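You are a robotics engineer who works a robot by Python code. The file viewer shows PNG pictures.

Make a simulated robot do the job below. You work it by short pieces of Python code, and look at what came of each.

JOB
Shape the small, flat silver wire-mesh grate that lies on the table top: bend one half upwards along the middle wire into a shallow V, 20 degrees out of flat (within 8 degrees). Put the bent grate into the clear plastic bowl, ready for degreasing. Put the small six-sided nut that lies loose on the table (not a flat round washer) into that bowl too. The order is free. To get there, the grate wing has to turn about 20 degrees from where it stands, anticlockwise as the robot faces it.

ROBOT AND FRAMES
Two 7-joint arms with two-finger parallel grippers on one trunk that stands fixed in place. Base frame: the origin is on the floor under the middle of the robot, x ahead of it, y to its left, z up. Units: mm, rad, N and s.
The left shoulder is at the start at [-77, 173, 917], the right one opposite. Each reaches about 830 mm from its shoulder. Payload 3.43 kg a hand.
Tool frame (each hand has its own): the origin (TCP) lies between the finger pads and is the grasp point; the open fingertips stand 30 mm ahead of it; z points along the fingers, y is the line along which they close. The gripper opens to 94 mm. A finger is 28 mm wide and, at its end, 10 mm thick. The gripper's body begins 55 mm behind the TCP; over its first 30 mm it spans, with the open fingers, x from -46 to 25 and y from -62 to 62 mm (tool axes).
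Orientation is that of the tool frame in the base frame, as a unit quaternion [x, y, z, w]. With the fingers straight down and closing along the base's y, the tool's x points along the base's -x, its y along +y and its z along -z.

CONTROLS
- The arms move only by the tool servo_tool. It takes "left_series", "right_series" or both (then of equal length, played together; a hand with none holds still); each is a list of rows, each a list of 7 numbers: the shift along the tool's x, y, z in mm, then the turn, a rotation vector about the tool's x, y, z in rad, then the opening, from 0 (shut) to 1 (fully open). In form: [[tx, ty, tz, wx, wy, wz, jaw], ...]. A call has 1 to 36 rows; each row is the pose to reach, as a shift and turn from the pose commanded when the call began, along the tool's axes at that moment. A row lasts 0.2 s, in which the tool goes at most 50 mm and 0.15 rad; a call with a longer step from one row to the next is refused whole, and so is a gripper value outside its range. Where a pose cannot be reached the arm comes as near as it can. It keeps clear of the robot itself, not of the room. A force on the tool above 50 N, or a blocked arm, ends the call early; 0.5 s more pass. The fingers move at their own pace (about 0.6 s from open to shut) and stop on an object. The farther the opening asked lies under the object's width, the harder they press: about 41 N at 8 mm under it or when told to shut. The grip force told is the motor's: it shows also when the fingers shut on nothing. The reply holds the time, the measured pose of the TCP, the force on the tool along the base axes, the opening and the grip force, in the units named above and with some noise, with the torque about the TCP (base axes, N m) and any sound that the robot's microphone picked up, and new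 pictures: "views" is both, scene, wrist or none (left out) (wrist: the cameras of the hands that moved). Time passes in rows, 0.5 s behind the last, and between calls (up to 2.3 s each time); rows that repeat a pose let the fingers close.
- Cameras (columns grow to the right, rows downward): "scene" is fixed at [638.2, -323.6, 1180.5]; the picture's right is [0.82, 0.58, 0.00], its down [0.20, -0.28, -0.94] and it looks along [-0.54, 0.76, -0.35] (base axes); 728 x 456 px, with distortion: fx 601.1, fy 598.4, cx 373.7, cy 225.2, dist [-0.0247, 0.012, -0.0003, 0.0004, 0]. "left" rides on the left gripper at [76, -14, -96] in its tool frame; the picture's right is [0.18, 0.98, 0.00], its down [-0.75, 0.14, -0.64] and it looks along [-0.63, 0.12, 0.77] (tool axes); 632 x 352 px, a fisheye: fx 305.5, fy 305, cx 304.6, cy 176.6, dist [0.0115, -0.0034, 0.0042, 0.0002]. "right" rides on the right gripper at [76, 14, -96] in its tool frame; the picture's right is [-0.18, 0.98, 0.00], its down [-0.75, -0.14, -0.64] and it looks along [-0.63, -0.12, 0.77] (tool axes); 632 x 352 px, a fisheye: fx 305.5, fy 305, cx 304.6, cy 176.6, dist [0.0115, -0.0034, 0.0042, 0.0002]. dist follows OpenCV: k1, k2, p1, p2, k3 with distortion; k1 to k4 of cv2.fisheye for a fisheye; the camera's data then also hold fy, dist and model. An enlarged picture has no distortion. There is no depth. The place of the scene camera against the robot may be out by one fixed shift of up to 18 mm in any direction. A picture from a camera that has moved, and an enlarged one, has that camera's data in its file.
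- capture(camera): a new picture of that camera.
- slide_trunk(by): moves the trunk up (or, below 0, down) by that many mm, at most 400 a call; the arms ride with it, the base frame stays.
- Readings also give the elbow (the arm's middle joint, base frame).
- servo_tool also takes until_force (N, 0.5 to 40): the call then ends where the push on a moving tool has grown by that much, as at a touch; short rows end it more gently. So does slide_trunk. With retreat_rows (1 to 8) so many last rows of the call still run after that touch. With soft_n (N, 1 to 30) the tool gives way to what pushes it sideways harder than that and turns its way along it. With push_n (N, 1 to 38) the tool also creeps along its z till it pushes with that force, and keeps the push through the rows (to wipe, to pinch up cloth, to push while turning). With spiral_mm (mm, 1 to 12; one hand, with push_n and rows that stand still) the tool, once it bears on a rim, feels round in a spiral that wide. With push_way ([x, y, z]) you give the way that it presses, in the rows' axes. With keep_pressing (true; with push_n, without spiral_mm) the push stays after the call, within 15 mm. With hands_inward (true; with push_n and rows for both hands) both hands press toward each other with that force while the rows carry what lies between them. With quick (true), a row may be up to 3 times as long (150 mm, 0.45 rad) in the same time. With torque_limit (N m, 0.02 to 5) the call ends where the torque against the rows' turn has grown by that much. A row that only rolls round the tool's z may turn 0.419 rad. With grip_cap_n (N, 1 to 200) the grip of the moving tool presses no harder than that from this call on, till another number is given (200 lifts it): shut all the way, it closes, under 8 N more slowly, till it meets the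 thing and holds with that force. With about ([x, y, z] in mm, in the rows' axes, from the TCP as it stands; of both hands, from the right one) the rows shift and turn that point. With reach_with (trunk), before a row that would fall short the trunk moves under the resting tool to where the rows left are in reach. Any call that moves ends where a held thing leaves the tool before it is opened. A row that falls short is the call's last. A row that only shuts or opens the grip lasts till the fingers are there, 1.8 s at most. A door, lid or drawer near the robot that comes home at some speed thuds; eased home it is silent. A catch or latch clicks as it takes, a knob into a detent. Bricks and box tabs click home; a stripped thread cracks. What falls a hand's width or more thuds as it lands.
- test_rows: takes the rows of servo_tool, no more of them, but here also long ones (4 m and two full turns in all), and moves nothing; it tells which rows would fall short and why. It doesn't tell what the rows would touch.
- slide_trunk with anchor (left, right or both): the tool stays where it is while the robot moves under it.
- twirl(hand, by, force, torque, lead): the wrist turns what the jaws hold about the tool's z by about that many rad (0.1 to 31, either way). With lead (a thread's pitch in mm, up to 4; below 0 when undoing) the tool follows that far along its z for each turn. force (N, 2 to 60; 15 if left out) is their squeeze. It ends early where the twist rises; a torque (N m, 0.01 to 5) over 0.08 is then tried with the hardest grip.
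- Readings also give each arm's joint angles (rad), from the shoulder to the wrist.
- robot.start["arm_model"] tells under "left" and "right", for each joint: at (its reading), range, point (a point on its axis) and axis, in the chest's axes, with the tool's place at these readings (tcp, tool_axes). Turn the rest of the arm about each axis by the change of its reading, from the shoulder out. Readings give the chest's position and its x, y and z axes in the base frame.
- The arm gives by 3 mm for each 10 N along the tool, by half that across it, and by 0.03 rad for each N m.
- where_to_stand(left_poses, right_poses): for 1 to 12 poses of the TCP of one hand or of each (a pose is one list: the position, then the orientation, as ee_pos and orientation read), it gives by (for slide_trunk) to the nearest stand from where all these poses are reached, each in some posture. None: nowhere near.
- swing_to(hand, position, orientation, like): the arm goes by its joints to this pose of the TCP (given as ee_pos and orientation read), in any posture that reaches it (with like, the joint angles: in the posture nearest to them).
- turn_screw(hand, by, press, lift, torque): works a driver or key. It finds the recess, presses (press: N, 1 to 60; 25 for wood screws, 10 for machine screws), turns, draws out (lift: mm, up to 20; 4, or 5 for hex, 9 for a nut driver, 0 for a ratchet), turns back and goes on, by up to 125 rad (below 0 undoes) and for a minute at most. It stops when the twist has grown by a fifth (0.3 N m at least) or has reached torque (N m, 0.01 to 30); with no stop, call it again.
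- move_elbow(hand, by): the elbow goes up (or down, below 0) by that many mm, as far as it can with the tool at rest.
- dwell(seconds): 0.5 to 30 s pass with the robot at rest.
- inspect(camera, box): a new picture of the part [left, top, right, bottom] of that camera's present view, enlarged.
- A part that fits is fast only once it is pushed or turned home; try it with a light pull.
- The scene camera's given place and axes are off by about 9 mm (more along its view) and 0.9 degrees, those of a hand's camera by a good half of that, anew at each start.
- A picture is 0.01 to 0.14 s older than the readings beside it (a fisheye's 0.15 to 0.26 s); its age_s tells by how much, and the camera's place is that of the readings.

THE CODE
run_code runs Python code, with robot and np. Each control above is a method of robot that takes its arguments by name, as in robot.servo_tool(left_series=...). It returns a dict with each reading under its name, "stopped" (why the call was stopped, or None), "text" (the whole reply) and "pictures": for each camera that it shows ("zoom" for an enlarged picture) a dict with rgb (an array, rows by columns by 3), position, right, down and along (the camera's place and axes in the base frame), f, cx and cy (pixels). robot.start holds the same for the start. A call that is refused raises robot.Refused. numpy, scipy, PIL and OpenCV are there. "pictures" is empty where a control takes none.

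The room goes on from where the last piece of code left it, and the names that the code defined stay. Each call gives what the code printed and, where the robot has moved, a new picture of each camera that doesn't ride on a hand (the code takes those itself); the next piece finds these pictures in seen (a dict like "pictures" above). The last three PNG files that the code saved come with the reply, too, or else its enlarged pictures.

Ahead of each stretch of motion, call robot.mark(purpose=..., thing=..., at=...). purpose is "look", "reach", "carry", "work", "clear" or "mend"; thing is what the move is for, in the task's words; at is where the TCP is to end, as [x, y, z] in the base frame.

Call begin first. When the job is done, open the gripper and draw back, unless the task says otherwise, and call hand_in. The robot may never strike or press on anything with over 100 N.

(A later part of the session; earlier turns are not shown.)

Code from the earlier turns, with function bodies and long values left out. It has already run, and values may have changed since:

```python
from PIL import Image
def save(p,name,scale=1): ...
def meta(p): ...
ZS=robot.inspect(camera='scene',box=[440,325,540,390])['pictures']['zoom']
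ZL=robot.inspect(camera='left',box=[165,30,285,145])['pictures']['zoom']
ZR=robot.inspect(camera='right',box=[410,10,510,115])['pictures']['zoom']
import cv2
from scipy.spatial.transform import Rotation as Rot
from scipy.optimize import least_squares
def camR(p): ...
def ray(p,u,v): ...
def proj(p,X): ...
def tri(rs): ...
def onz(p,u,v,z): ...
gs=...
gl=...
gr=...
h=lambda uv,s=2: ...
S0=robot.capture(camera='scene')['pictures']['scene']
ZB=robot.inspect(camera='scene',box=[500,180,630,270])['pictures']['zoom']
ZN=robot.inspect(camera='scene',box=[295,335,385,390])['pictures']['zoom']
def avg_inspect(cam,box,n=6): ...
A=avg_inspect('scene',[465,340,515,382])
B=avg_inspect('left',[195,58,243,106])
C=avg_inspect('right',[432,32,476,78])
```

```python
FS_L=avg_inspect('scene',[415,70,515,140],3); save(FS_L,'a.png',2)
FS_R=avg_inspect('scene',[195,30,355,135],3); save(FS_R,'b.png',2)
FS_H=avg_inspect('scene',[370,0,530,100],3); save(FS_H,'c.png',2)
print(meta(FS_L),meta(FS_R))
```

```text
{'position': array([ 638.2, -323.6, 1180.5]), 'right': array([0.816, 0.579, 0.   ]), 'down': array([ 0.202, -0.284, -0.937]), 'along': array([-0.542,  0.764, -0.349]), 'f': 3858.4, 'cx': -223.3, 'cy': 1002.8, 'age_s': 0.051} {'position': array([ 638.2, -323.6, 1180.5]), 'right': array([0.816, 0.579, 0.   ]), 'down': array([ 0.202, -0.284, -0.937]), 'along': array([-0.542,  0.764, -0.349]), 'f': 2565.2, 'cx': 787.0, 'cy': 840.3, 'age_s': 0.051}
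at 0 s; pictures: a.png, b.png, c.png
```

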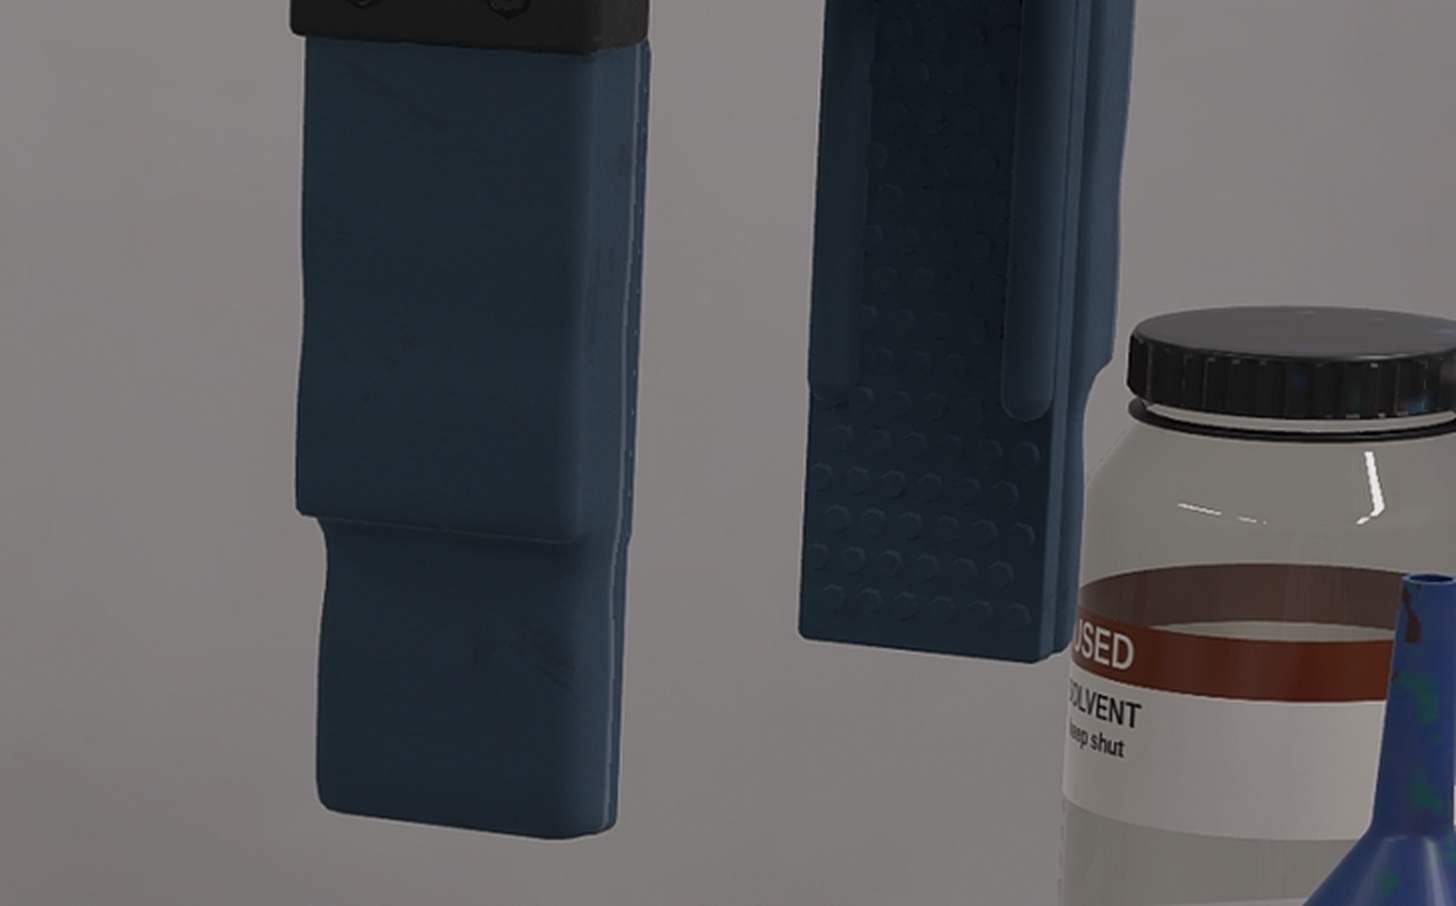

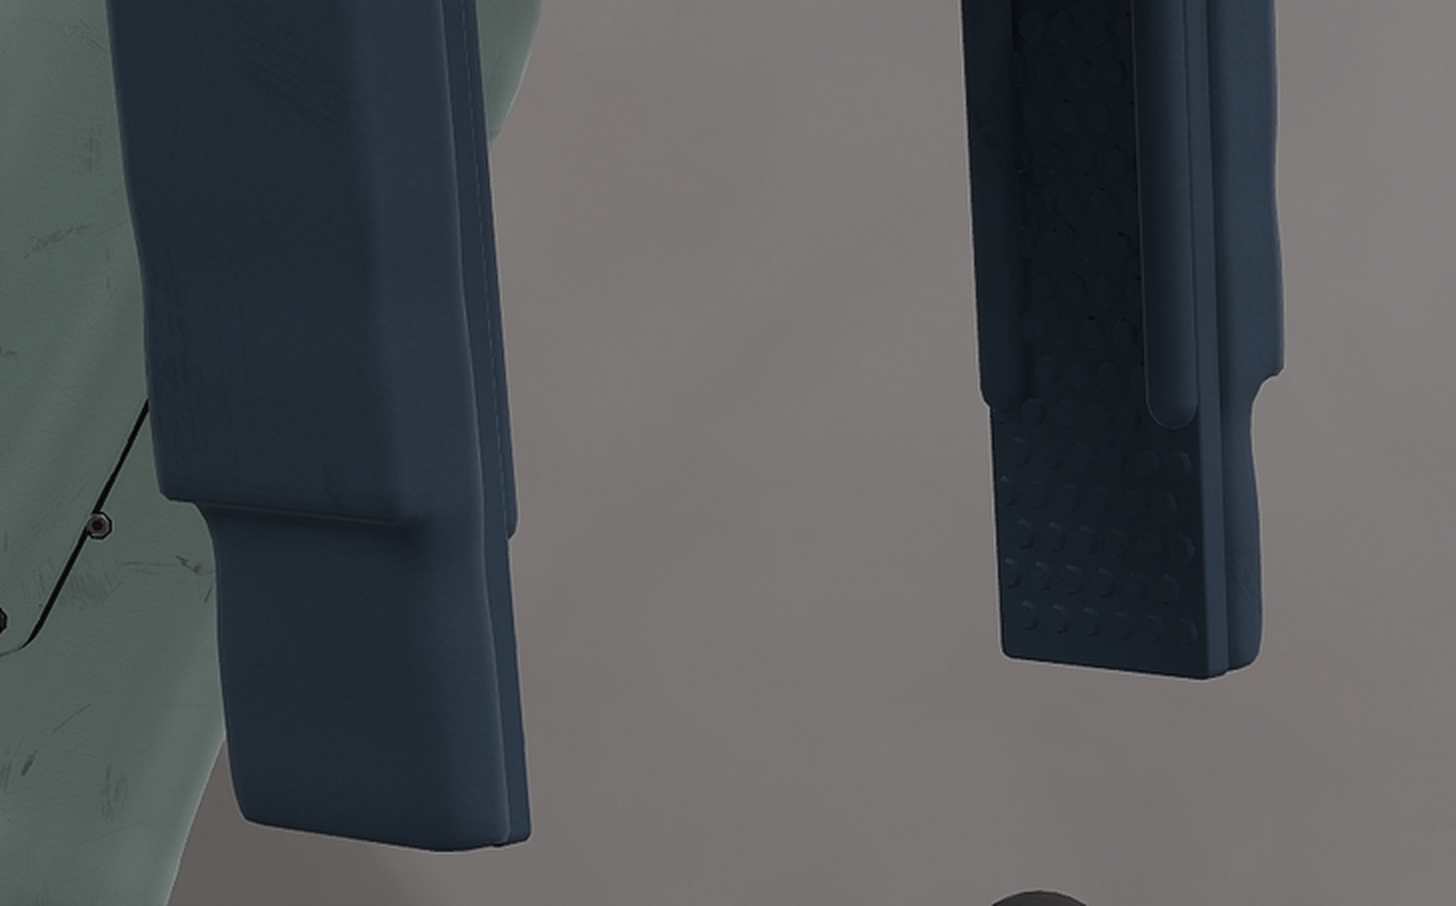

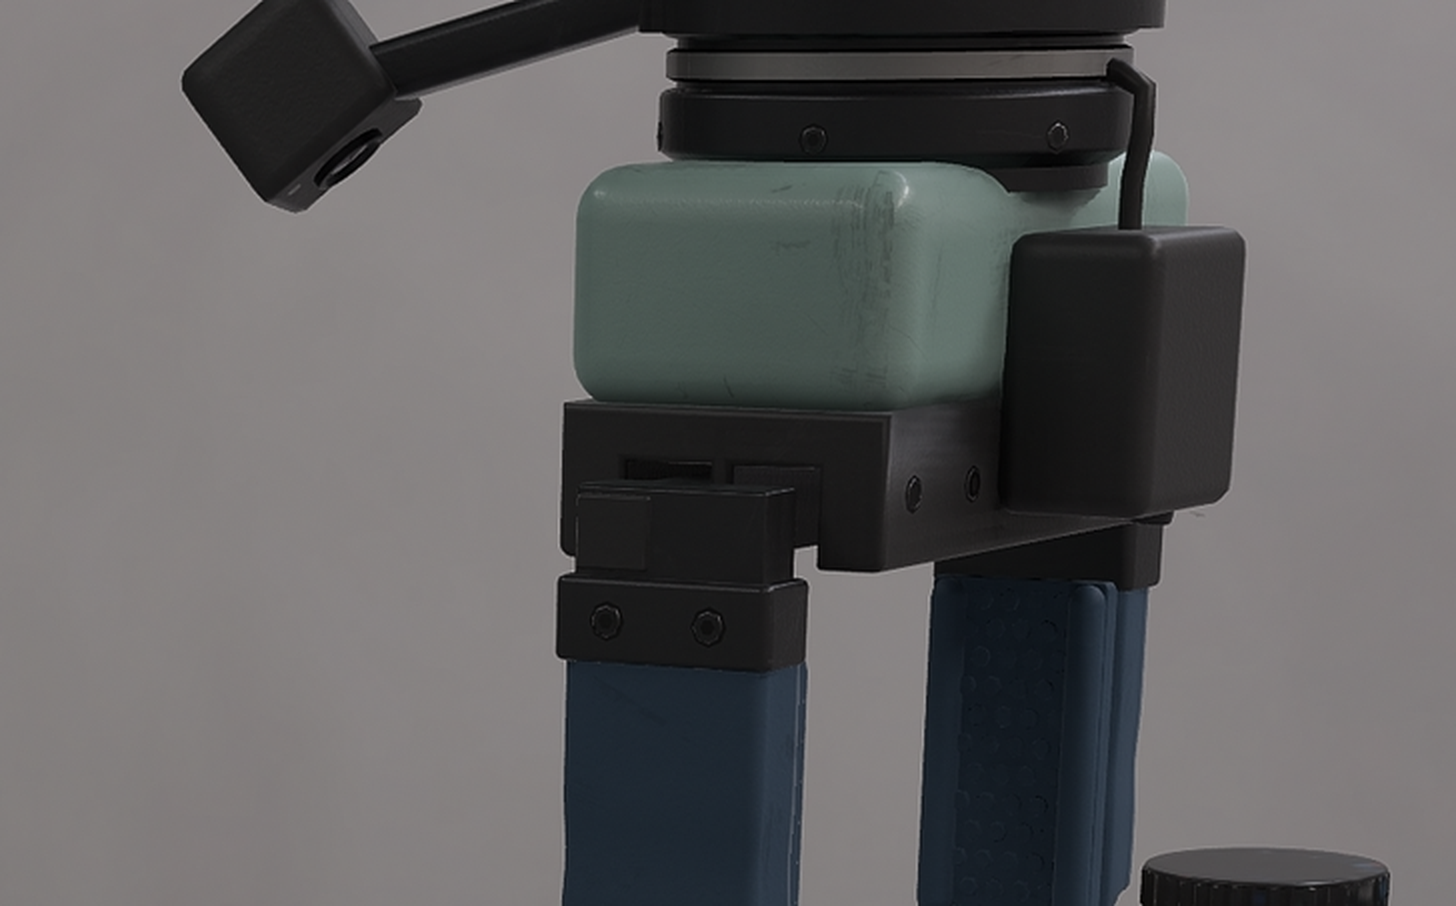

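```python
FL1=avg_inspect('left',[140,80,240,180],3); FL2=avg_inspect('left',[360,110,460,210],3)
FR1=avg_inspect('right',[130,105,230,205],3); FR2=avg_inspect('right',[360,70,460,170],3)
Image.fromarray(np.hstack([FL1['rgb'],FL2['rgb']])).save('a.png')
Image.fromarray(np.hstack([FR1['rgb'],FR2['rgb']])).save('b.png')
def pose(r,hand): return np.array(r[hand+'_ee_pos'],float),Rot.from_quat(r[hand+'_orientation']).as_matrix()
for hand,ps in (('left',(FL1,FL2)),('right',(FR1,FR2))):
    P,R=pose(robot.start,hand)
    for p,s in zip(ps,(-1,1)):
        print(hand,s,proj(p,[P+R@[x,s*47,30] for x in (14,-14)]))
```

```text
left -1 [[437.302 129.468]
 [445.913 405.344]]
left 1 [[251.743 123.097]
 [136.936 373.347]]
right -1 [[509.989 158.888]
 [615.885 393.225]]
right 1 [[248.226 178.378]
 [239.107 455.156]]
at 0 s; pictures: a.png, b.png
```

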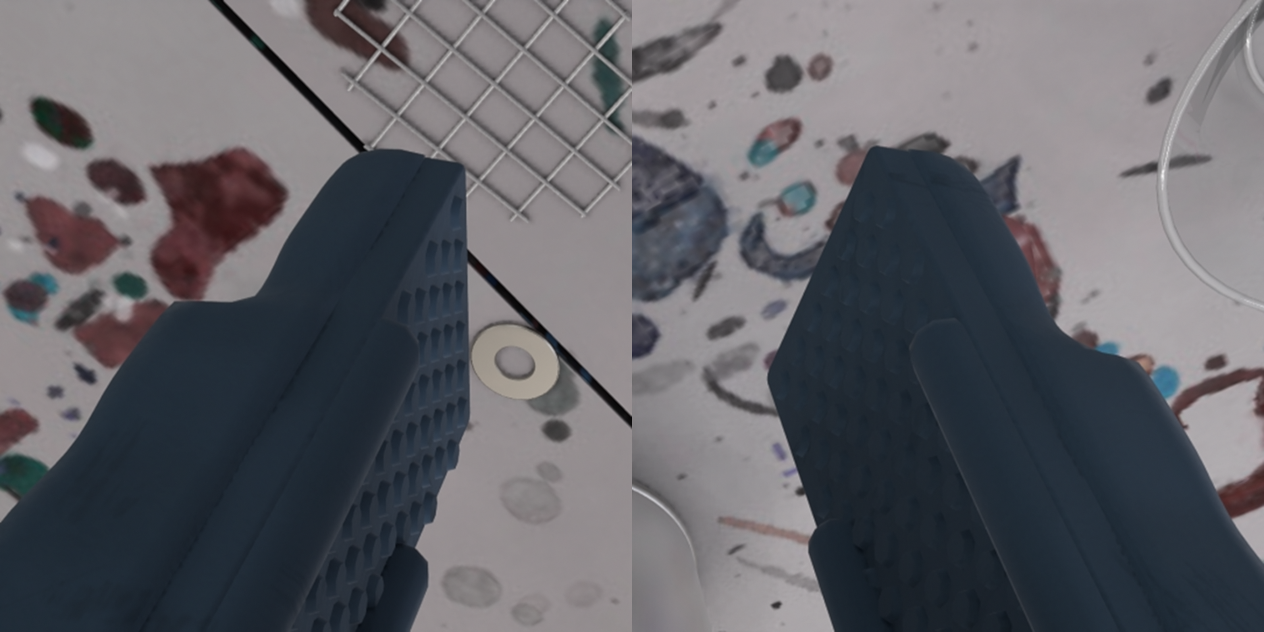

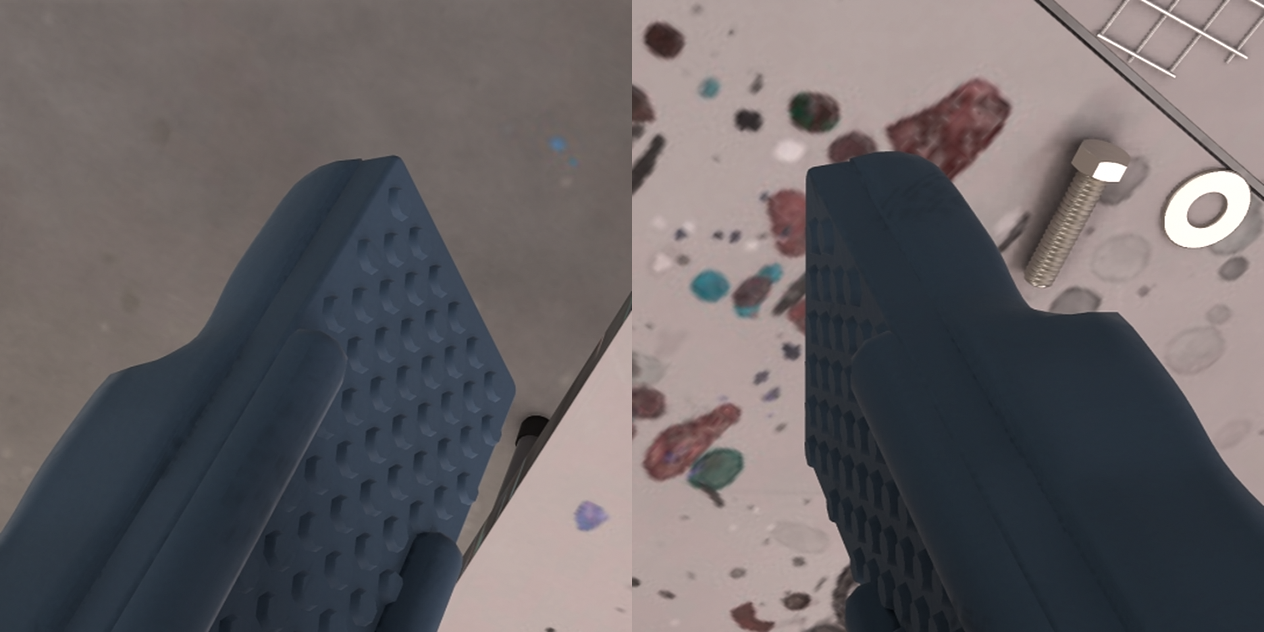

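```python
def rect(p,z,x0,x1,y0,y1,res=0.5):
    xs=np.arange(x1,x0,-res); ys=np.arange(y1,y0,-res)
    Y,X=np.meshgrid(ys,xs)
    P=np.stack([X.ravel(),Y.ravel(),np.full(X.size,z)],1)
    uv=proj(p,P).reshape(X.shape+(2,)).astype(np.float32)
    front=(((P-p['position'])@np.array(p['along']))>1).reshape(X.shape)
    uv[~front]=-10
    im=cv2.remap(p['rgb'],uv[...,0],uv[...,1],cv2.INTER_LINEAR)
    H,W=p['rgb'].shape[:2]
    m=(uv[...,0]>1)&(uv[...,0]<W-2)&(uv[...,1]>1)&(uv[...,1]<H-2)
    return im,m
tS=[avg_inspect('scene',b,2) for b in ([300,320,520,456],[480,320,700,456],[300,220,520,350],[480,220,700,350],[480,160,700,280])]
tL=[avg_inspect('left',b,2) for b in ([40,0,200,160],[160,0,320,160],[290,0,450,160],[420,20,600,200])]
tR=[avg_inspect('right',b,2) for b in ([270,0,420,150],[390,0,540,150],[480,10,620,150],[220,100,390,240])]
ims=[]
for ts in (tS,tL,tR):
    out=None
    for p in ts:
        im,m=rect(p,760,150,750,0,800,1)
        if out is None: out=np.zeros_like(im)
        out[m]=im[m]
    ims.append(out)
for n,i in zip('abc',ims): Image.fromarray(i).save(n+'.png')
```

```text
at 0 s; pictures: a.png, b.png, c.png
```

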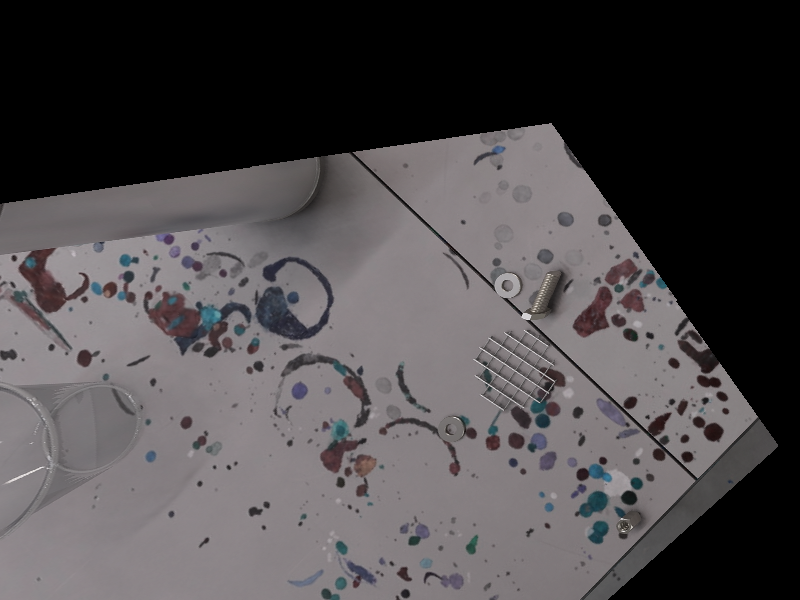

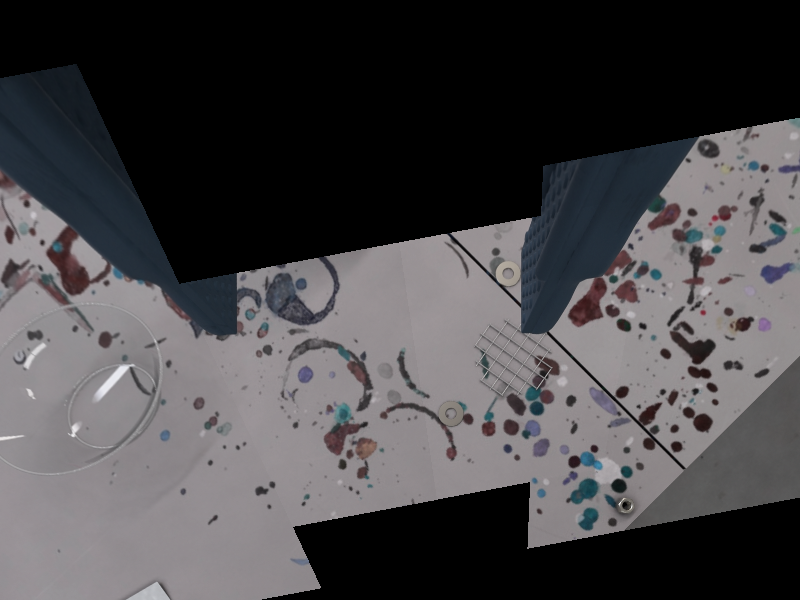

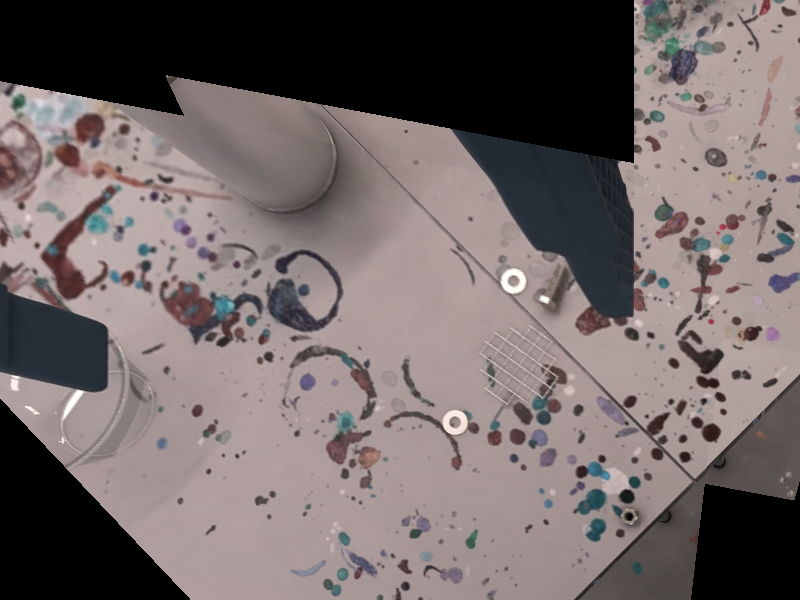

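```python
CORR={c:np.zeros(6) for c in ('scene','left','right')}
def fix(p,cam,c=None):
    c=CORR[cam] if c is None else c
    q=dict(p); R=camR(p); q['position']=np.array(p['position'])+R@c[:3]
    R2=R@Rot.from_rotvec(c[3:]).as_matrix(); q['right'],q['down'],q['along']=R2.T
    return q
def patch(p,X,z,half,res=0.5):
    n=int(half/res); g=np.arange(-n,n+1)*res
    Y_,X_=np.meshgrid(X[1]-g,X[0]-g)
    P=np.stack([X_.ravel(),Y_.ravel(),np.full(X_.size,z)],1)
    if ((P-p['position'])@np.array(p['along'])).min()<5: return None
    uv=proj(p,P).reshape(X_.shape+(2,)).astype(np.float32)
    H,W=p['rgb'].shape[:2]
    if uv.min()<0 or uv[...,0].max()>W-1 or uv[...,1].max()>H-1: return None
    return cv2.remap(cv2.cvtColor(p['rgb'],cv2.COLOR_RGB2GRAY),uv[...,0],uv[...,1],cv2.INTER_LINEAR)
def match(T,p,X,z,search,half=12,res=0.5):
    W=patch(p,X,z,half+search,res)
    if W is None: return None
    r=cv2.matchTemplate(cv2.GaussianBlur(W,(0,0),1.2),cv2.GaussianBlur(T,(0,0),1.2),cv2.TM_CCOEFF_NORMED)
    i,j=np.unravel_index(r.argmax(),r.shape)
    if r[i,j]<0.92 or min(i,j)<1 or max(i,j)>r.shape[0]-2: return None
    di=0.5*(r[i-1,j]-r[i+1,j])/(r[i-1,j]-2*r[i,j]+r[i+1,j]); dj=0.5*(r[i,j-1]-r[i,j+1])/(r[i,j-1]-2*r[i,j]+r[i,j+1])
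    c=(r.shape[0]-1)/2
    return np.array([X[0]-(i+di-c)*res,X[1]-(j+dj-c)*res,z])
g=cv2.cvtColor(ims[2],cv2.COLOR_RGB2GRAY)
mask=np.full(g.shape,255,np.uint8)
for (u,v,r) in ((518,365,58),(513,281,28),(552,290,45),(455,422,28),(629,516,28),(100,410,75)): cv2.circle(mask,(u,v),r,0,-1)
cv2.line(mask,(700,484),(320,103),0,34); cv2.line(mask,(800,380),(575,600),0,34)
fs=cv2.goodFeaturesToTrack(cv2.GaussianBlur(g,(0,0),1.5),300,0.02,14,mask=mask)[:,0]
OBS=[];PTS=[];TEMPL=[]
for u,v in fs:
    X=np.array([750-v,800-u,760.])
    for p in tR:
        T=patch(p,X,760,12)
        if T is not None: break
    if T is None or T.std()<8: continue
    o=[('right',p,proj(p,X)[0],0)]
    for cam,ts in (('scene',tS),('left',tL)):
        for q in ts:
            m=match(T,q,X,760,17)
            if m is not None: o.append((cam,q,proj(q,m)[0],0));break
    if len(o)>1:
        for a in o: OBS.append((len(PTS),)+a)
        PTS.append(X[:2]);TEMPL.append(T)
print(len(PTS),[sum(o[1]==c for o in OBS) for c in CORR])
# finger corners: (cam,picture,uv,hand,xsign,ysign)
PL,RL=pose(robot.start,'left');PR,RR=pose(robot.start,'right')
FOBS=[('left',FL1,(466,163),PL,RL,1,-1,94),('left',FL1,(470,420),PL,RL,-1,-1,94),('left',FL2,(873-632,146),PL,RL,1,1,94),('left',FL2,(767-632,378),PL,RL,-1,1,94),
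('right',FR1,(399,155),PR,RR,1,-1,94),('right',FR1,(518,389),PR,RR,-1,-1,94),('right',FR2,(807-632,168),PR,RR,1,1,94),('right',FR2,(805-632,430),PR,RR,-1,1,94),
('scene',FS_L,h((798,638)),PL,RL,1,1,94),('scene',FS_L,h((1038,663)),PL,RL,-1,1,94),('scene',FS_L,h((616,828)),PL,RL,-1,-1,94),
('scene',FS_R,h((1002,657)),PR,RR,1,1,94),('scene',FS_R,h((1208,680)),PR,RR,-1,1,94),('scene',FS_R,h((532,840)),PR,RR,-1,-1,94)]
def prep(obs):
    return (np.array([o[0]['position'] for o in obs]),np.array([camR(o[0]) for o in obs]),np.array([camR(o[0]).T@ray(o[0],*o[1])[1] for o in obs]))
CAMS=['scene','left','right']
def BA(ztab=None,verbose=True):
    C,Rm,D=prep([(o[2],o[3]) for o in OBS]); ci=np.array([CAMS.index(o[1]) for o in OBS]); pi=np.array([o[0] for o in OBS])
    keys=sorted({(o[1],o[4]) for o in OBS if o[1]!='scene'}); vi=np.array([keys.index((o[1],o[4]))+1 if o[1]!='scene' else 0 for o in OBS])
    Cf,Rf,Df=prep([(o[1],o[2]) for o in FOBS]); cf=np.array([CAMS.index(o[0]) for o in FOBS])
    nv=len(keys);n=len(PTS)
    def rays(c,C,Rm,D):
        return C+np.einsum('nij,nj->ni',Rm,c[:,:3]),np.einsum('nij,nj->ni',Rm,Rot.from_rotvec(c[:,3:]).apply(D))
    def f(x,ret=False):
        c=x[:18].reshape(3,6);z=x[18];fg=x[19:22];v=np.vstack([np.zeros(6),x[22:].reshape(nv,6)])
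        o,d=rays(c[ci]+v[vi],C,Rm,D); X=(o+d*((z-o[:,2])/d[:,2])[:,None])[:,:2]
        M=np.stack([np.bincount(pi,X[:,k],n)/np.maximum(np.bincount(pi,None,n),1) for k in (0,1)],1)
        r1=(X-M[pi])/0.25; r1=r1/np.sqrt(np.sqrt(1+(r1**2).sum(1,keepdims=True)/4))
        o,d=rays(c[cf],Cf,Rf,Df)
        F=np.array([q[3]+q[4]@[q[5]*fg[0],q[6]*(q[7]/2+fg[1]),fg[2]] for q in FOBS])
        r2=np.cross(F-o,d)/0.4
        if ret: return M,X-M[pi],r2*0.4
        pr=[c[0,:3]/9,c[0,3:]/0.01,c[1,:3]/3,c[1,3:]/0.006,c[2,:3]/3,c[2,3:]/0.006,(fg-[13.5,0.5,30])/[1,1.5,0.7],(v[1:]/[.4,.4,.4,.001,.001,.001]).ravel()]
        if ztab is not None: pr.append([(z-ztab)/0.3])
        return np.concatenate([r1.ravel(),r2.ravel()]+pr)
    x0=np.concatenate([np.zeros(18),[760,13.5,0.5,30],np.zeros(6*nv)])
    s=least_squares(f,x0,x_scale='jac'); x=s.x
    sd=np.sqrt(np.diag(np.linalg.inv(s.jac.T@s.jac)))
    M,r1,r2=f(x,True)
    for i,c in enumerate(CAMS): CORR[c]=x[6*i:6*i+6]
    if verbose:
        print(CORR,'\nz',x[18],sd[18],'finger',x[19:22],'\nmed res',np.median(np.linalg.norm(r1,axis=1)),np.linalg.norm(r2,axis=1),'\nviews',keys,x[22:].reshape(nv,6))
    return x[18],M
ZT,MAP=BA()
for k in gl:
    print(k,tri([ray(fix(ZS,'scene'),*h(gs[k])),ray(fix(ZL,'left'),*h(gl[k])),ray(fix(ZR,'right'),*h(gr[k]))]))
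```

```text
196 [124, 136, 196]
{'scene': array([ 5.768, -3.94 , 10.767, -0.007,  0.009,  0.014]), 'left': array([-2.183, -0.075, -6.785,  0.004,  0.007,  0.006]), 'right': array([ 8.099, -0.22 ,  3.821, -0.003,  0.   , -0.001])} 
z 759.8001144740934 0.8780802652248103 finger [13.589  0.719 30.112] 
med res 0.08788305709090924 [0.102 0.199 0.047 0.071 0.317 0.369 0.285 1.102 0.533 0.427 0.276 0.376
 0.385 0.408] 
views [('left', 0), ('right', 0)] [[-0.096  0.093 -0.121  0.     0.     0.   ]
 [-0.002 -0.173  0.016  0.    -0.    -0.   ]]
(0, 0) (array([388.834, 286.933, 761.28 ]), [0.3, 0.1, 0.3])
(-3, 1) (array([356.495, 263.43 , 761.113]), [0.2, 0.1, 0.3])
(3, 1) (array([400.265, 325.566, 760.977]), [0.1, 0.2, 0.2])
(-3, -1) (array([377.285, 248.777, 761.291]), [0.4, 0.2, 0.5])
(3, -1) (array([421.218, 310.614, 761.194]), [0.0, 0.3, 0.3])
(-1, 3) (array([350.332, 298.164, 761.394]), [0.3, 0.1, 0.4])
(1, 3) (array([365.265, 319.401, 761.264]), [0.1, 0.3, 0.2])
at 0 s; pictures: none, as the robot has not moved
```

```python
ZT=759.8
zb=fix(ZB,'scene')
def circ(P):
    A=np.c_[2*P[:,:2],np.ones(len(P))];s=np.linalg.lstsq(A,(P[:,:2]**2).sum(1),rcond=None)[0];r=np.sqrt(s[2]+s[0]**2+s[1]**2);return s[:2],r,np.std(np.linalg.norm(P[:,:2]-s[:2],axis=1))
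base=[(428,620),(480,573),(570,556),(700,571),(820,617),(881,695),(840,749),(720,766),(600,748),(490,704)]
print('base',circ(np.array([onz(zb,*h(q),ZT+1) for q in base])))
rim=[(270,360),(330,283),(520,245),(720,258),(900,303),(1050,383),(1109,480),(1050,555),(850,595),(600,566),(400,500),(310,437)]
for z in (805,810,815,820): print(z,circ(np.array([onz(zb,*h(q),z) for q in rim])))
s0=fix(S0,'scene')
print('can base',circ(np.array([onz(s0,*h(q),ZT) for q in [(1313,640),(1325,662),(1360,680),(1400,688),(1450,690)]])))
for z in (880,890,900):print('can top',circ(np.array([onz(s0,*h(q),z) for q in [(1339,478),(1360,463),(1410,458),(1452,464),(1360,500),(1400,513),(1450,519)]])))
zn=fix(ZN,'scene')
NL=avg_inspect('left',[140,0,200,30],3); NR=avg_inspect('right',[350,0,420,30],3)
outs=[]
for p,c in ((ZN,'scene'),(tL[0],'left'),(tR[1],'right')):
    outs.append(rect(fix(p,c),ZT+9,215,265,150,200,0.125)[0])
Image.fromarray(np.hstack(outs)).save('a.png')
for q in [(551,398),(573,445),(679,457),(759,414)]: print(onz(zn,*h(q),ZT+8))
for q in [(575,520),(680,536),(757,498)]: print(onz(zn,*h(q),ZT+0.6))
print(onz(zn,*h((653,388)),ZT+8.7))
```

```text
base (array([339.994, 692.651]), np.float64(44.10818202640776), np.float64(3.5129890679087494))
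805 (array([337.584, 703.767]), np.float64(79.77147010223142), np.float64(6.788321618594829))
810 (array([341.562, 690.253]), np.float64(78.70909159240767), np.float64(6.6979162769838885))
815 (array([345.54, 676.74]), np.float64(77.6467130825744), np.float64(6.607510935372959))
820 (array([349.517, 663.227]), np.float64(76.58433457275092), np.float64(6.517105593762031))
can base (array([588.564, 515.977]), np.float64(48.20853176903679), np.float64(1.333890276376933))
can top (array([591.593, 522.85 ]), np.float64(54.20132942992084), np.float64(2.290100007612745))
can top (array([593.08 , 495.099]), np.float64(52.397252896173676), np.float64(2.2138746506496174))
can top (array([594.567, 467.347]), np.float64(50.593176362426156), np.float64(2.137649293686516))
[232.631 170.957 767.8  ]
[237.903 166.984 767.8  ]
[245.481 170.151 767.8  ]
[247.001 177.987 767.8  ]
[237.072 167.848 760.4  ]
[244.933 170.594 760.4  ]
[246.718 177.757 760.4  ]
[238.891 175.468 768.5  ]
at 0 s; pictures: a.png
```

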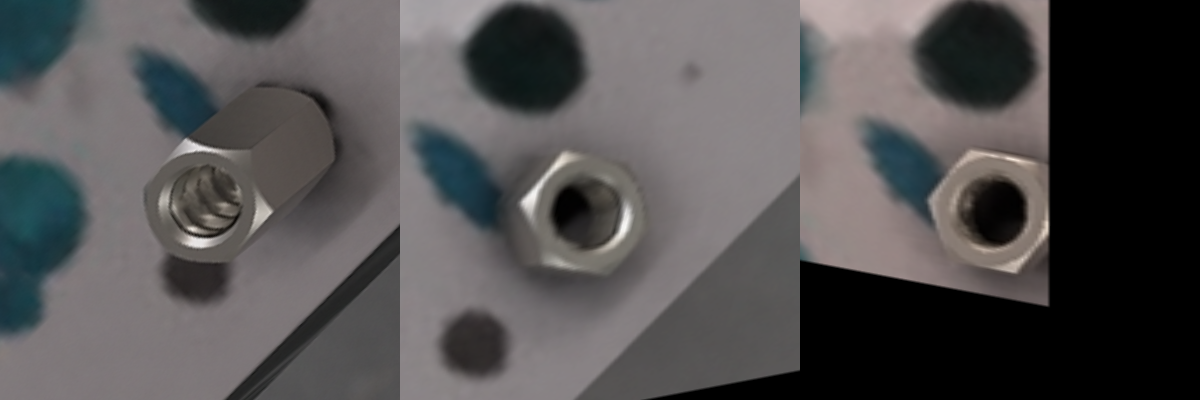

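```python
print('base',cv2.fitEllipse(np.array([onz(zb,*h(q),ZT+1)[:2] for q in base],np.float32)))
for z in (806,810,814): print(z,cv2.fitEllipse(np.array([onz(zb,*h(q),z)[:2] for q in rim],np.float32)))
print('roll',[onz(s0,*h(q),ZT) for q in [(740,465),(913,466),(900,378)]])
AM=robot.start['arm_model']
def FK(hand,q,st=None):
    st=st or robot.start
    m=AM[hand];Rc=np.array(st['chest axes']).T;pc=np.array(st['chest position'])
    R=np.eye(3);t=np.zeros(3);pts=[]
    for a,p,q0,qi in zip(m['axis'],m['point'],m['at'],q):
        a=np.array(a);p=np.array(p);pts.append(pc+Rc@(R@p+t))
        Ri=cv2.Rodrigues(a/np.linalg.norm(a)*(qi-q0))[0];t=t+R@(p-Ri@p);R=R@Ri
    return pc+Rc@(R@np.array(m['tcp'])+t),Rc@R@np.array(m['tool_axes']).T,pts
def IK(hand,P,R,q0,st=None):
    lo,hi=np.array(AM[hand]['range']).T;q0=np.clip(q0,lo+1e-3,hi-1e-3)
    def f(q):
        p,r,_=FK(hand,q,st);return np.r_[p-P,200*Rot.from_matrix(r@R.T).as_rotvec(),2*(q-q0)]
    s=least_squares(f,q0,bounds=(lo,hi));return s.x,np.linalg.norm(s.fun[:6])
Rd=np.diag([-1.,1,-1])
Rz=lambda d:Rot.from_euler('z',d,degrees=True).as_matrix()
Rx=lambda d:Rot.from_euler('x',d,degrees=True).as_matrix()
Ry=lambda d:Rot.from_euler('y',d,degrees=True).as_matrix()
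def slerp(Ra,Rb,s): return Ra@Rot.from_rotvec(s*Rot.from_matrix(Ra.T@Rb).as_rotvec()).as_matrix()
def follow(hand,q,wps,st=None,n=6):
    for name,P,R in wps:
        p0,r0,_=FK(hand,q,st);em=0
        for s in np.linspace(0,1,n+1)[1:]:
            q,e=IK(hand,p0+(np.array(P)-p0)*s,slerp(r0,R,s),q,st);em=max(em,e)
        print(hand,name,q.round(2),'err %.1f/%.1f'%(e,em),'elbow',FK(hand,q,st)[2][3].round())
    return q
qL=np.array(robot.start['left_joint angles']);qR=np.array(robot.start['right_joint angles'])
print(FK('left',qL)[:2])
for psi,G in ((25,np.array([370,190,930.])),):
    jv=Rz(psi)@[0,1,0]
    q=follow('left',qL,[('nut',[239,175,792],Rz(21)@Rd),('grate',[389,287,790],Rz(-35)@Rd),('hand',G+[0,0,29],Rz(psi-90)@Rd)])
    for flip in (0,180):
        follow('left',q,[('pinch',G+33*jv,Rz(psi)@Rx(-90)@Rd@Rz(flip)),('bowl',[310,660,830],Rz(130)@Rx(-35)@Rd@Rz(flip))])
        follow('right',qR,[('pinch',G-33*jv,Rz(psi)@Rx(90)@Rd@Rz(flip))])
print(robot.where_to_stand(left_poses=[[340,692,795,0,1,0,0]])['text'])
a=robot.inspect(camera='left',box=[0,180,110,290])['pictures']['zoom'];b=robot.inspect(camera='right',box=[240,130,400,250])['pictures']['zoom']
save(a,'a.png');save(b,'b.png')
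```

```text
base ((340.1362609863281, 692.7401123046875), (76.26664733886719, 97.13692474365234), 35.29959487915039)
806 ((337.7191467285156, 700.5218505859375), (139.6361083984375, 178.20449829101562), 34.741546630859375)
810 ((340.9084777832031, 689.717041015625), (138.14442443847656, 176.30078125), 34.7415885925293)
814 ((344.0978088378906, 678.9122314453125), (136.6527557373047, 174.39707946777344), 34.741580963134766)
roll [array([ 19.397, 562.8  , 759.8  ]), array([158.663, 650.56 , 759.8  ]), array([ 16.256, 893.837, 759.8  ])]
(array([ 292.739,  392.156, 1053.239]), array([[-1.   ,  0.   ,  0.001],
       [ 0.   ,  1.   ,  0.001],
       [-0.001,  0.001, -1.   ]]))
left nut [ 0.05  0.1   0.21  2.27 -0.6   0.74  0.94] err 0.0/0.0 elbow [  43.  279. 1198.]
left grate [ 0.33  0.42  0.3   1.58 -0.54  1.   -0.45] err 0.0/0.0 elbow [ 123.  311. 1131.]
left hand [ 0.15  0.25  0.49  1.45 -0.51  1.42 -0.78] err 0.0/0.0 elbow [  84.  278. 1177.]
left pinch [ 0.87  0.31  0.43  1.9   1.26  1.38 -0.91] err 0.0/0.0 elbow [  62.  360. 1141.]
left bowl [ 0.56  0.36 -0.45  1.44  0.59  0.44  0.87] err 0.1/0.1 elbow [  79.  357. 1133.]
right pinch [-0.09  0.99  0.47  1.08  0.8   1.35 -0.38] err 0.0/0.0 elbow [ 231. -184. 1015.]
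left pinch [-1.66 -1.25 -1.34  1.91 -0.12  0.73 -3.  ] err 0.0/0.1 elbow [-16. 492. 903.]
left bowl [-1.82 -0.38 -2.54  1.44 -0.38  0.41 -1.55] err 0.1/0.1 elbow [  19.  402. 1125.]
right pinch [0.1  1.14 0.96 1.08 0.36 1.21 2.98] err 0.0/46.4 elbow [ 240. -214.  965.]
by: None
at 0 s; pictures: scene, a.png, b.png
```

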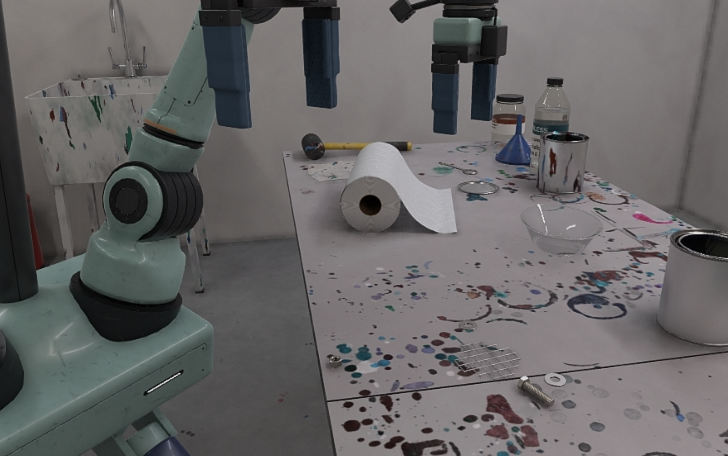

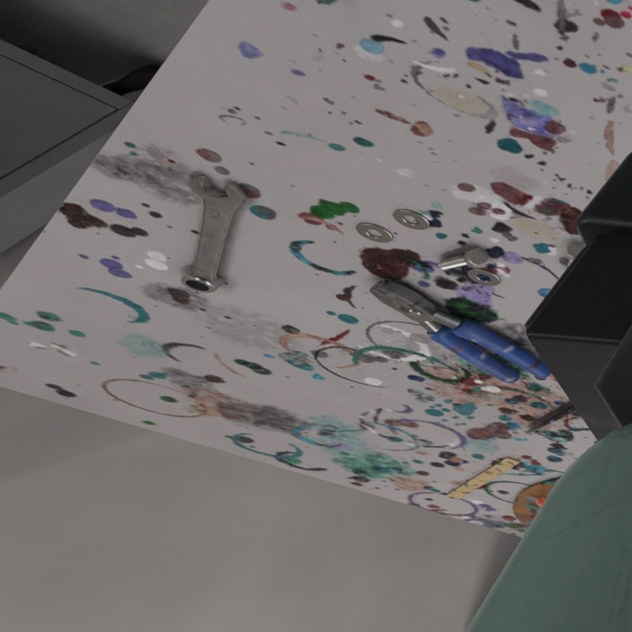

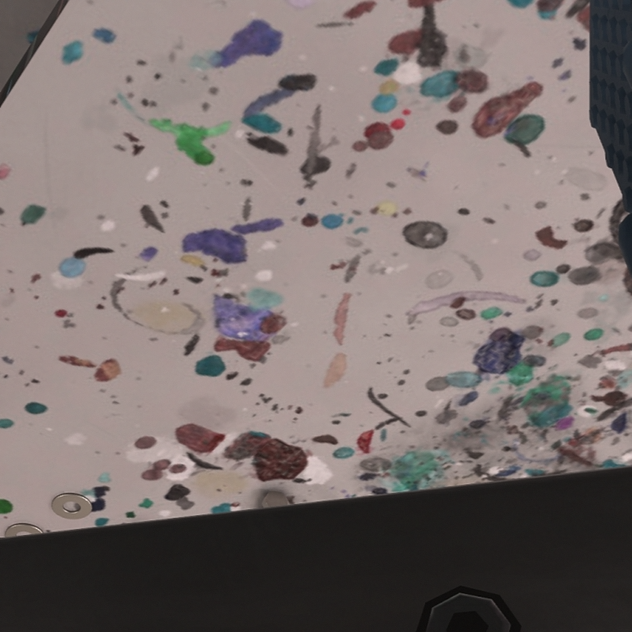

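```python
from scipy.interpolate import PchipInterpolator
ST=dict(robot.start)
def show(r):
    for k in r:
        if k not in ('text','pictures','arm_model','chest axes'): print(k,r[k],end='; ')
    print()
def mkrows(hand,wps,jaw0,n=None,vmax=42,wmax=0.13,start=None):
    """wps: (pos,R,jaw); smooth eased path through them, rows relative to the present pose"""
    P0,R0=start or pose(ST,hand)
    K=[np.r_[P0,0,0,0,jaw0]]+[np.r_[P,Rot.from_matrix(R0.T@R).as_rotvec(),j] for P,R,j in wps]
    K=np.array(K);d=np.diff(K,axis=0)
    seg=np.maximum(np.maximum(np.linalg.norm(d[:,:3],axis=1)/vmax,np.linalg.norm(d[:,3:6],axis=1)/wmax),1e-3)
    t=np.r_[0,np.cumsum(seg)];f=PchipInterpolator(t,K)
    m=n or max(2,int(np.ceil(t[-1]*1.25)))
    while True:
        w=np.minimum(1,np.minimum(np.arange(m)+1,m-np.arange(m))/3.0);s=np.cumsum(w)/w.sum()*t[-1]
        V=f(s);dd=np.diff(np.vstack([K[0],V]),axis=0)
        if n or (np.linalg.norm(dd[:,:3],axis=1).max()<=vmax*1.12 and np.linalg.norm(dd[:,3:6],axis=1).max()<=wmax*1.12): break
        m+=1
    V[:,:3]=(V[:,:3]-P0)@R0;V[:,6]=V[:,6].clip(0,1)
    return V.tolist()
def servo(**kw):
    r=robot.servo_tool(**kw);ST.update(r);print(r['text']);return r
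NUT=np.array([238.8,175.5]);Rn=Rz(21)@Rd
rows=mkrows('left',[([256,245,885],Rz(17)@Rd,0.5),([*NUT,822],Rn,0.4)],1.0)
print(len(rows),robot.test_rows(left_series=rows)['text'])
BOWL=np.array([340.1,692.7])
for tilt in (15,20,25,30):
    Rb=Rz(40)@Ry(-tilt)@Rd;P=np.r_[BOWL,770]-Rb[:,2]*30
    follow('left',qL,[('b%d'%tilt,P,Rb)])
    print(robot.test_rows(left_series=mkrows('left',[(P+[-10,-10,80],Rb,1),(P,Rb,1)],1))['text'])
```

```text
10 every row is in reach
left b15 [ 0.79  0.76 -0.18  0.62  0.12  1.13 -0.25] err 0.0/0.0 elbow [ 113.  415. 1018.]
every row is in reach
left b20 [ 0.77  0.64 -0.19  0.87  0.15  0.91 -0.29] err 0.0/0.0 elbow [ 104.  405. 1052.]
every row is in reach
left b25 [ 0.77  0.57 -0.18  1.04  0.19  0.73 -0.34] err 0.0/0.0 elbow [  96.  398. 1073.]
every row is in reach
left b30 [ 0.78  0.52 -0.16  1.18  0.25  0.56 -0.41] err 0.0/0.0 elbow [  87.  393. 1088.]
every row is in reach
at 0 s; pictures: scene
```

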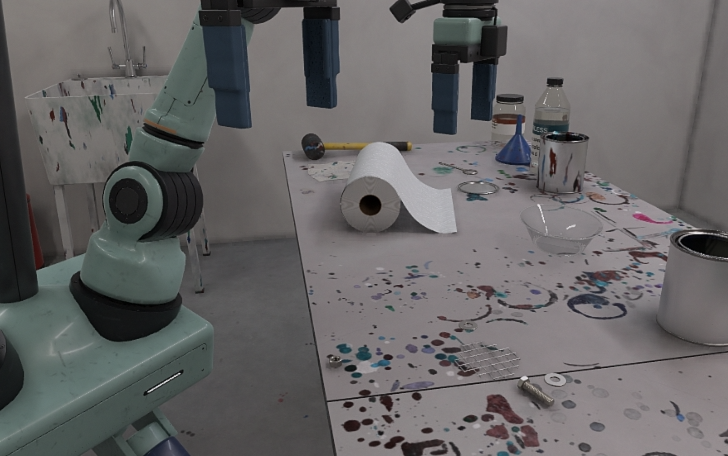

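```python
robot.mark(purpose='reach',thing='six-sided nut',at=[238.8,175.5,792])
r=servo(left_series=rows,views='wrist')
L1=r['pictures']['left'];save(L1,'a.png',2)
tL1=[avg_inspect('left',b,2) for b in ([220,0,400,170],[370,0,540,170],[420,120,600,260])]
p=fix(tL1[0],'left');im=p['rgb'].copy()
for u,v in proj(p,[[*NUT,ZT+9.3]]): cv2.drawMarker(im,(int(round(u)),int(round(v))),(255,0,0),0,14)
Image.fromarray(im).save('b.png')
```

```text
t: 2.9
left_ee_pos: [239.1, 176.4, 823.0]
left_orientation: [-0.183, 0.983, 0.0, -0.001]
left_force: [0.8, 0.8, -0.2]
left_moment: [-0.01, 0.03, 0.01]
left_grip_width: 37.8
left_gripper_force: 0.0
left_joint angles: [0.061, 0.03, 0.255, 2.236, -0.531, 0.826, 0.883]
left_elbow: [23.1, 277.7, 1205.6]
right_ee_pos: [292.0, 53.0, 1120.0]
right_orientation: [0.0, 1.0, 0.0, 0.0]
right_force: [-0.2, 0.4, -0.6]
right_moment: [0.0, -0.01, 0.0]
right_grip_width: 93.9
right_gripper_force: 0.0
right_joint angles: [-0.913, 0.517, 0.007, 0.829, -0.389, 1.936, 0.771]
right_elbow: [93.4, -120.3, 1189.9]
left joints allow a turn about the tool's z of: [3.84, -2.094]
trunk travel left (down, up): [-194.0, 142.0]
chest position: [-107.2, 0.4, 921.2]
chest axes: [[0.9827, 0.0, -0.1851], [0.0, 1.0, 0.0], [0.1851, 0.0, 0.9827]]
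at 3 s; pictures: scene, a.png, b.png
```

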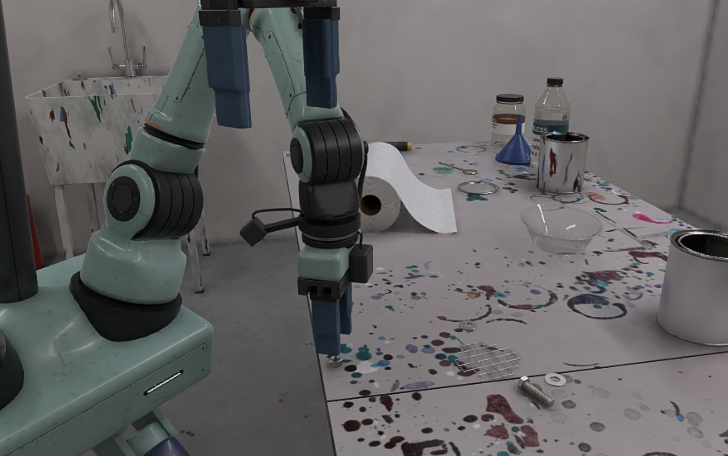

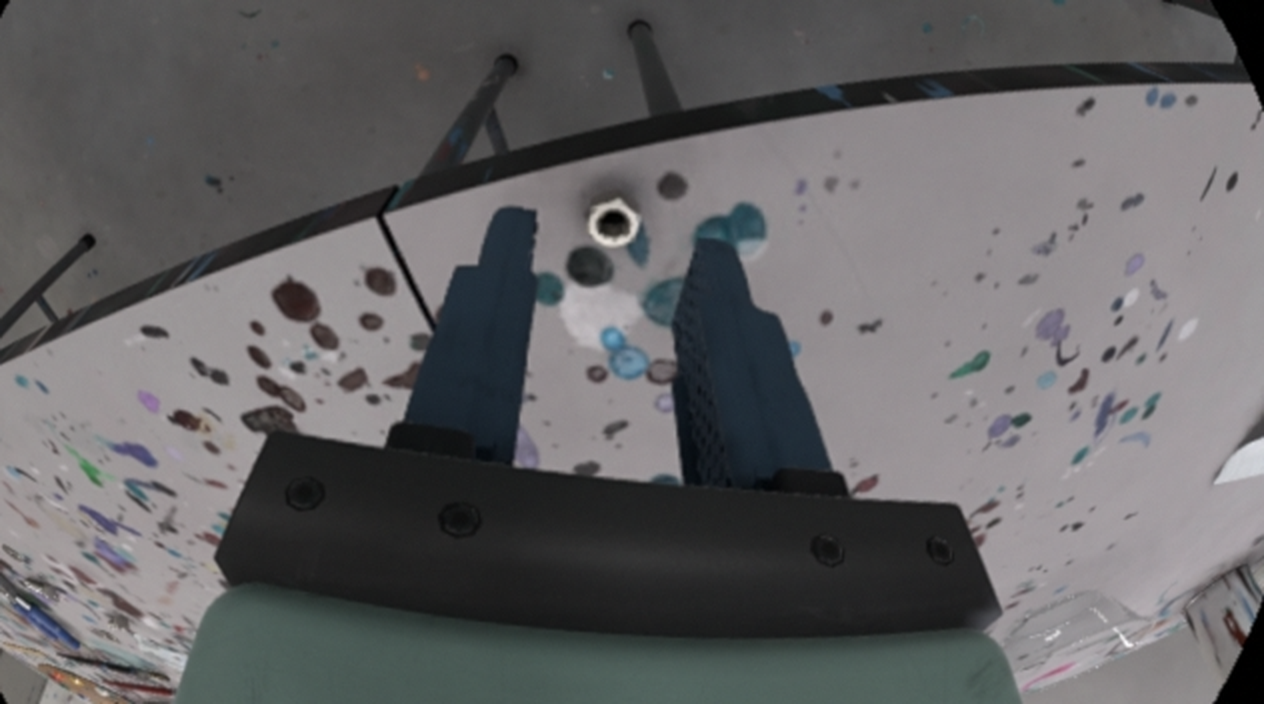

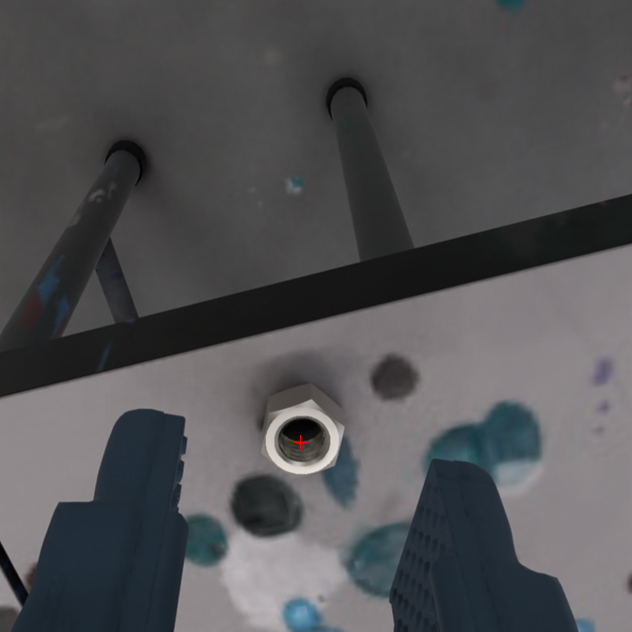

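```python
def addviews(cam,ts,vid,search=4):
    cnt=0
    for k,X in enumerate(MAP):
        ref=[o for o in OBS if o[0]==k][0]
        pr=fix(ref[2],ref[1]);X0=onz(pr,*ref[3],ZT);T=patch(pr,X0,ZT,11)
        if T is None: continue
        for q in ts:
            m=match(T,fix(q,cam),X0,ZT,search,half=11)
            if m is not None: OBS.append((k,cam,q,proj(fix(q,cam),m)[0],vid));cnt+=1;break
    return cnt
tL1.append(avg_inspect('left',[60,100,220,240],2))
print(addviews('left',tL1,1)); ZT,MAP=BA()
robot.mark(purpose='reach',thing='six-sided nut',at=[238.8,175.5,792])
rows=mkrows('left',[([*NUT,792.3],Rn,0.33)],0.4,n=4,start=(np.r_[NUT,822],Rn))
rows+= [rows[-1][:6]+[0]]
r=servo(left_series=rows,views='wrist',grip_cap_n=20)
save(r['pictures']['left'],'a.png',2)
save(robot.inspect(camera='scene',box=[295,325,385,385])['pictures']['zoom'],'b.png')
```

```text
61
{'scene': array([ 6.331, -3.837, 10.254, -0.007,  0.008,  0.014]), 'left': array([-1.986, -0.149, -7.022,  0.004,  0.006,  0.007]), 'right': array([ 7.993, -0.185,  3.835, -0.003,  0.001, -0.002])} 
z 759.5905212867997 0.789229094671748 finger [13.613  0.748 30.122] 
med res 0.08786263169949907 [0.255 0.071 0.078 0.082 0.383 0.406 0.309 1.115 0.521 0.383 0.278 0.345
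 0.413 0.42 ] 
views [('left', 0), ('left', 1), ('right', 0)] [[-0.23   0.156 -0.008  0.     0.002 -0.002]
 [ 0.241 -0.274 -0.191 -0.    -0.002  0.002]
 [-0.045 -0.043  0.082 -0.    -0.    -0.001]]
t: 5.3
left_ee_pos: [240.1, 175.7, 793.3]
left_orientation: [-0.184, 0.983, 0.0, -0.002]
left_force: [0.3, 0.4, -0.2]
left_moment: [0.0, -0.01, 0.0]
left_grip_width: 13.7
left_gripper_force: 17.2
left_joint angles: [0.072, 0.098, 0.232, 2.265, -0.604, 0.738, 0.939]
left_elbow: [42.3, 280.5, 1199.0]
right_ee_pos: [292.0, 53.0, 1120.0]
right_orientation: [0.0, 1.0, 0.0, 0.0]
right_force: [0.9, 0.0, -0.7]
right_moment: [0.01, 0.01, -0.01]
right_grip_width: 93.9
right_gripper_force: 0.1
right_joint angles: [-0.913, 0.517, 0.007, 0.829, -0.389, 1.936, 0.771]
right_elbow: [93.4, -120.3, 1189.9]
left joints allow a turn about the tool's z of: [4.014, -2.094]
trunk travel left (down, up): [-194.0, 142.0]
chest position: [-107.2, 0.4, 921.2]
chest axes: [[0.9827, 0.0, -0.1851], [0.0, 1.0, 0.0], [0.1851, 0.0, 0.9827]]
at 5 s; pictures: scene, a.png, b.png
```

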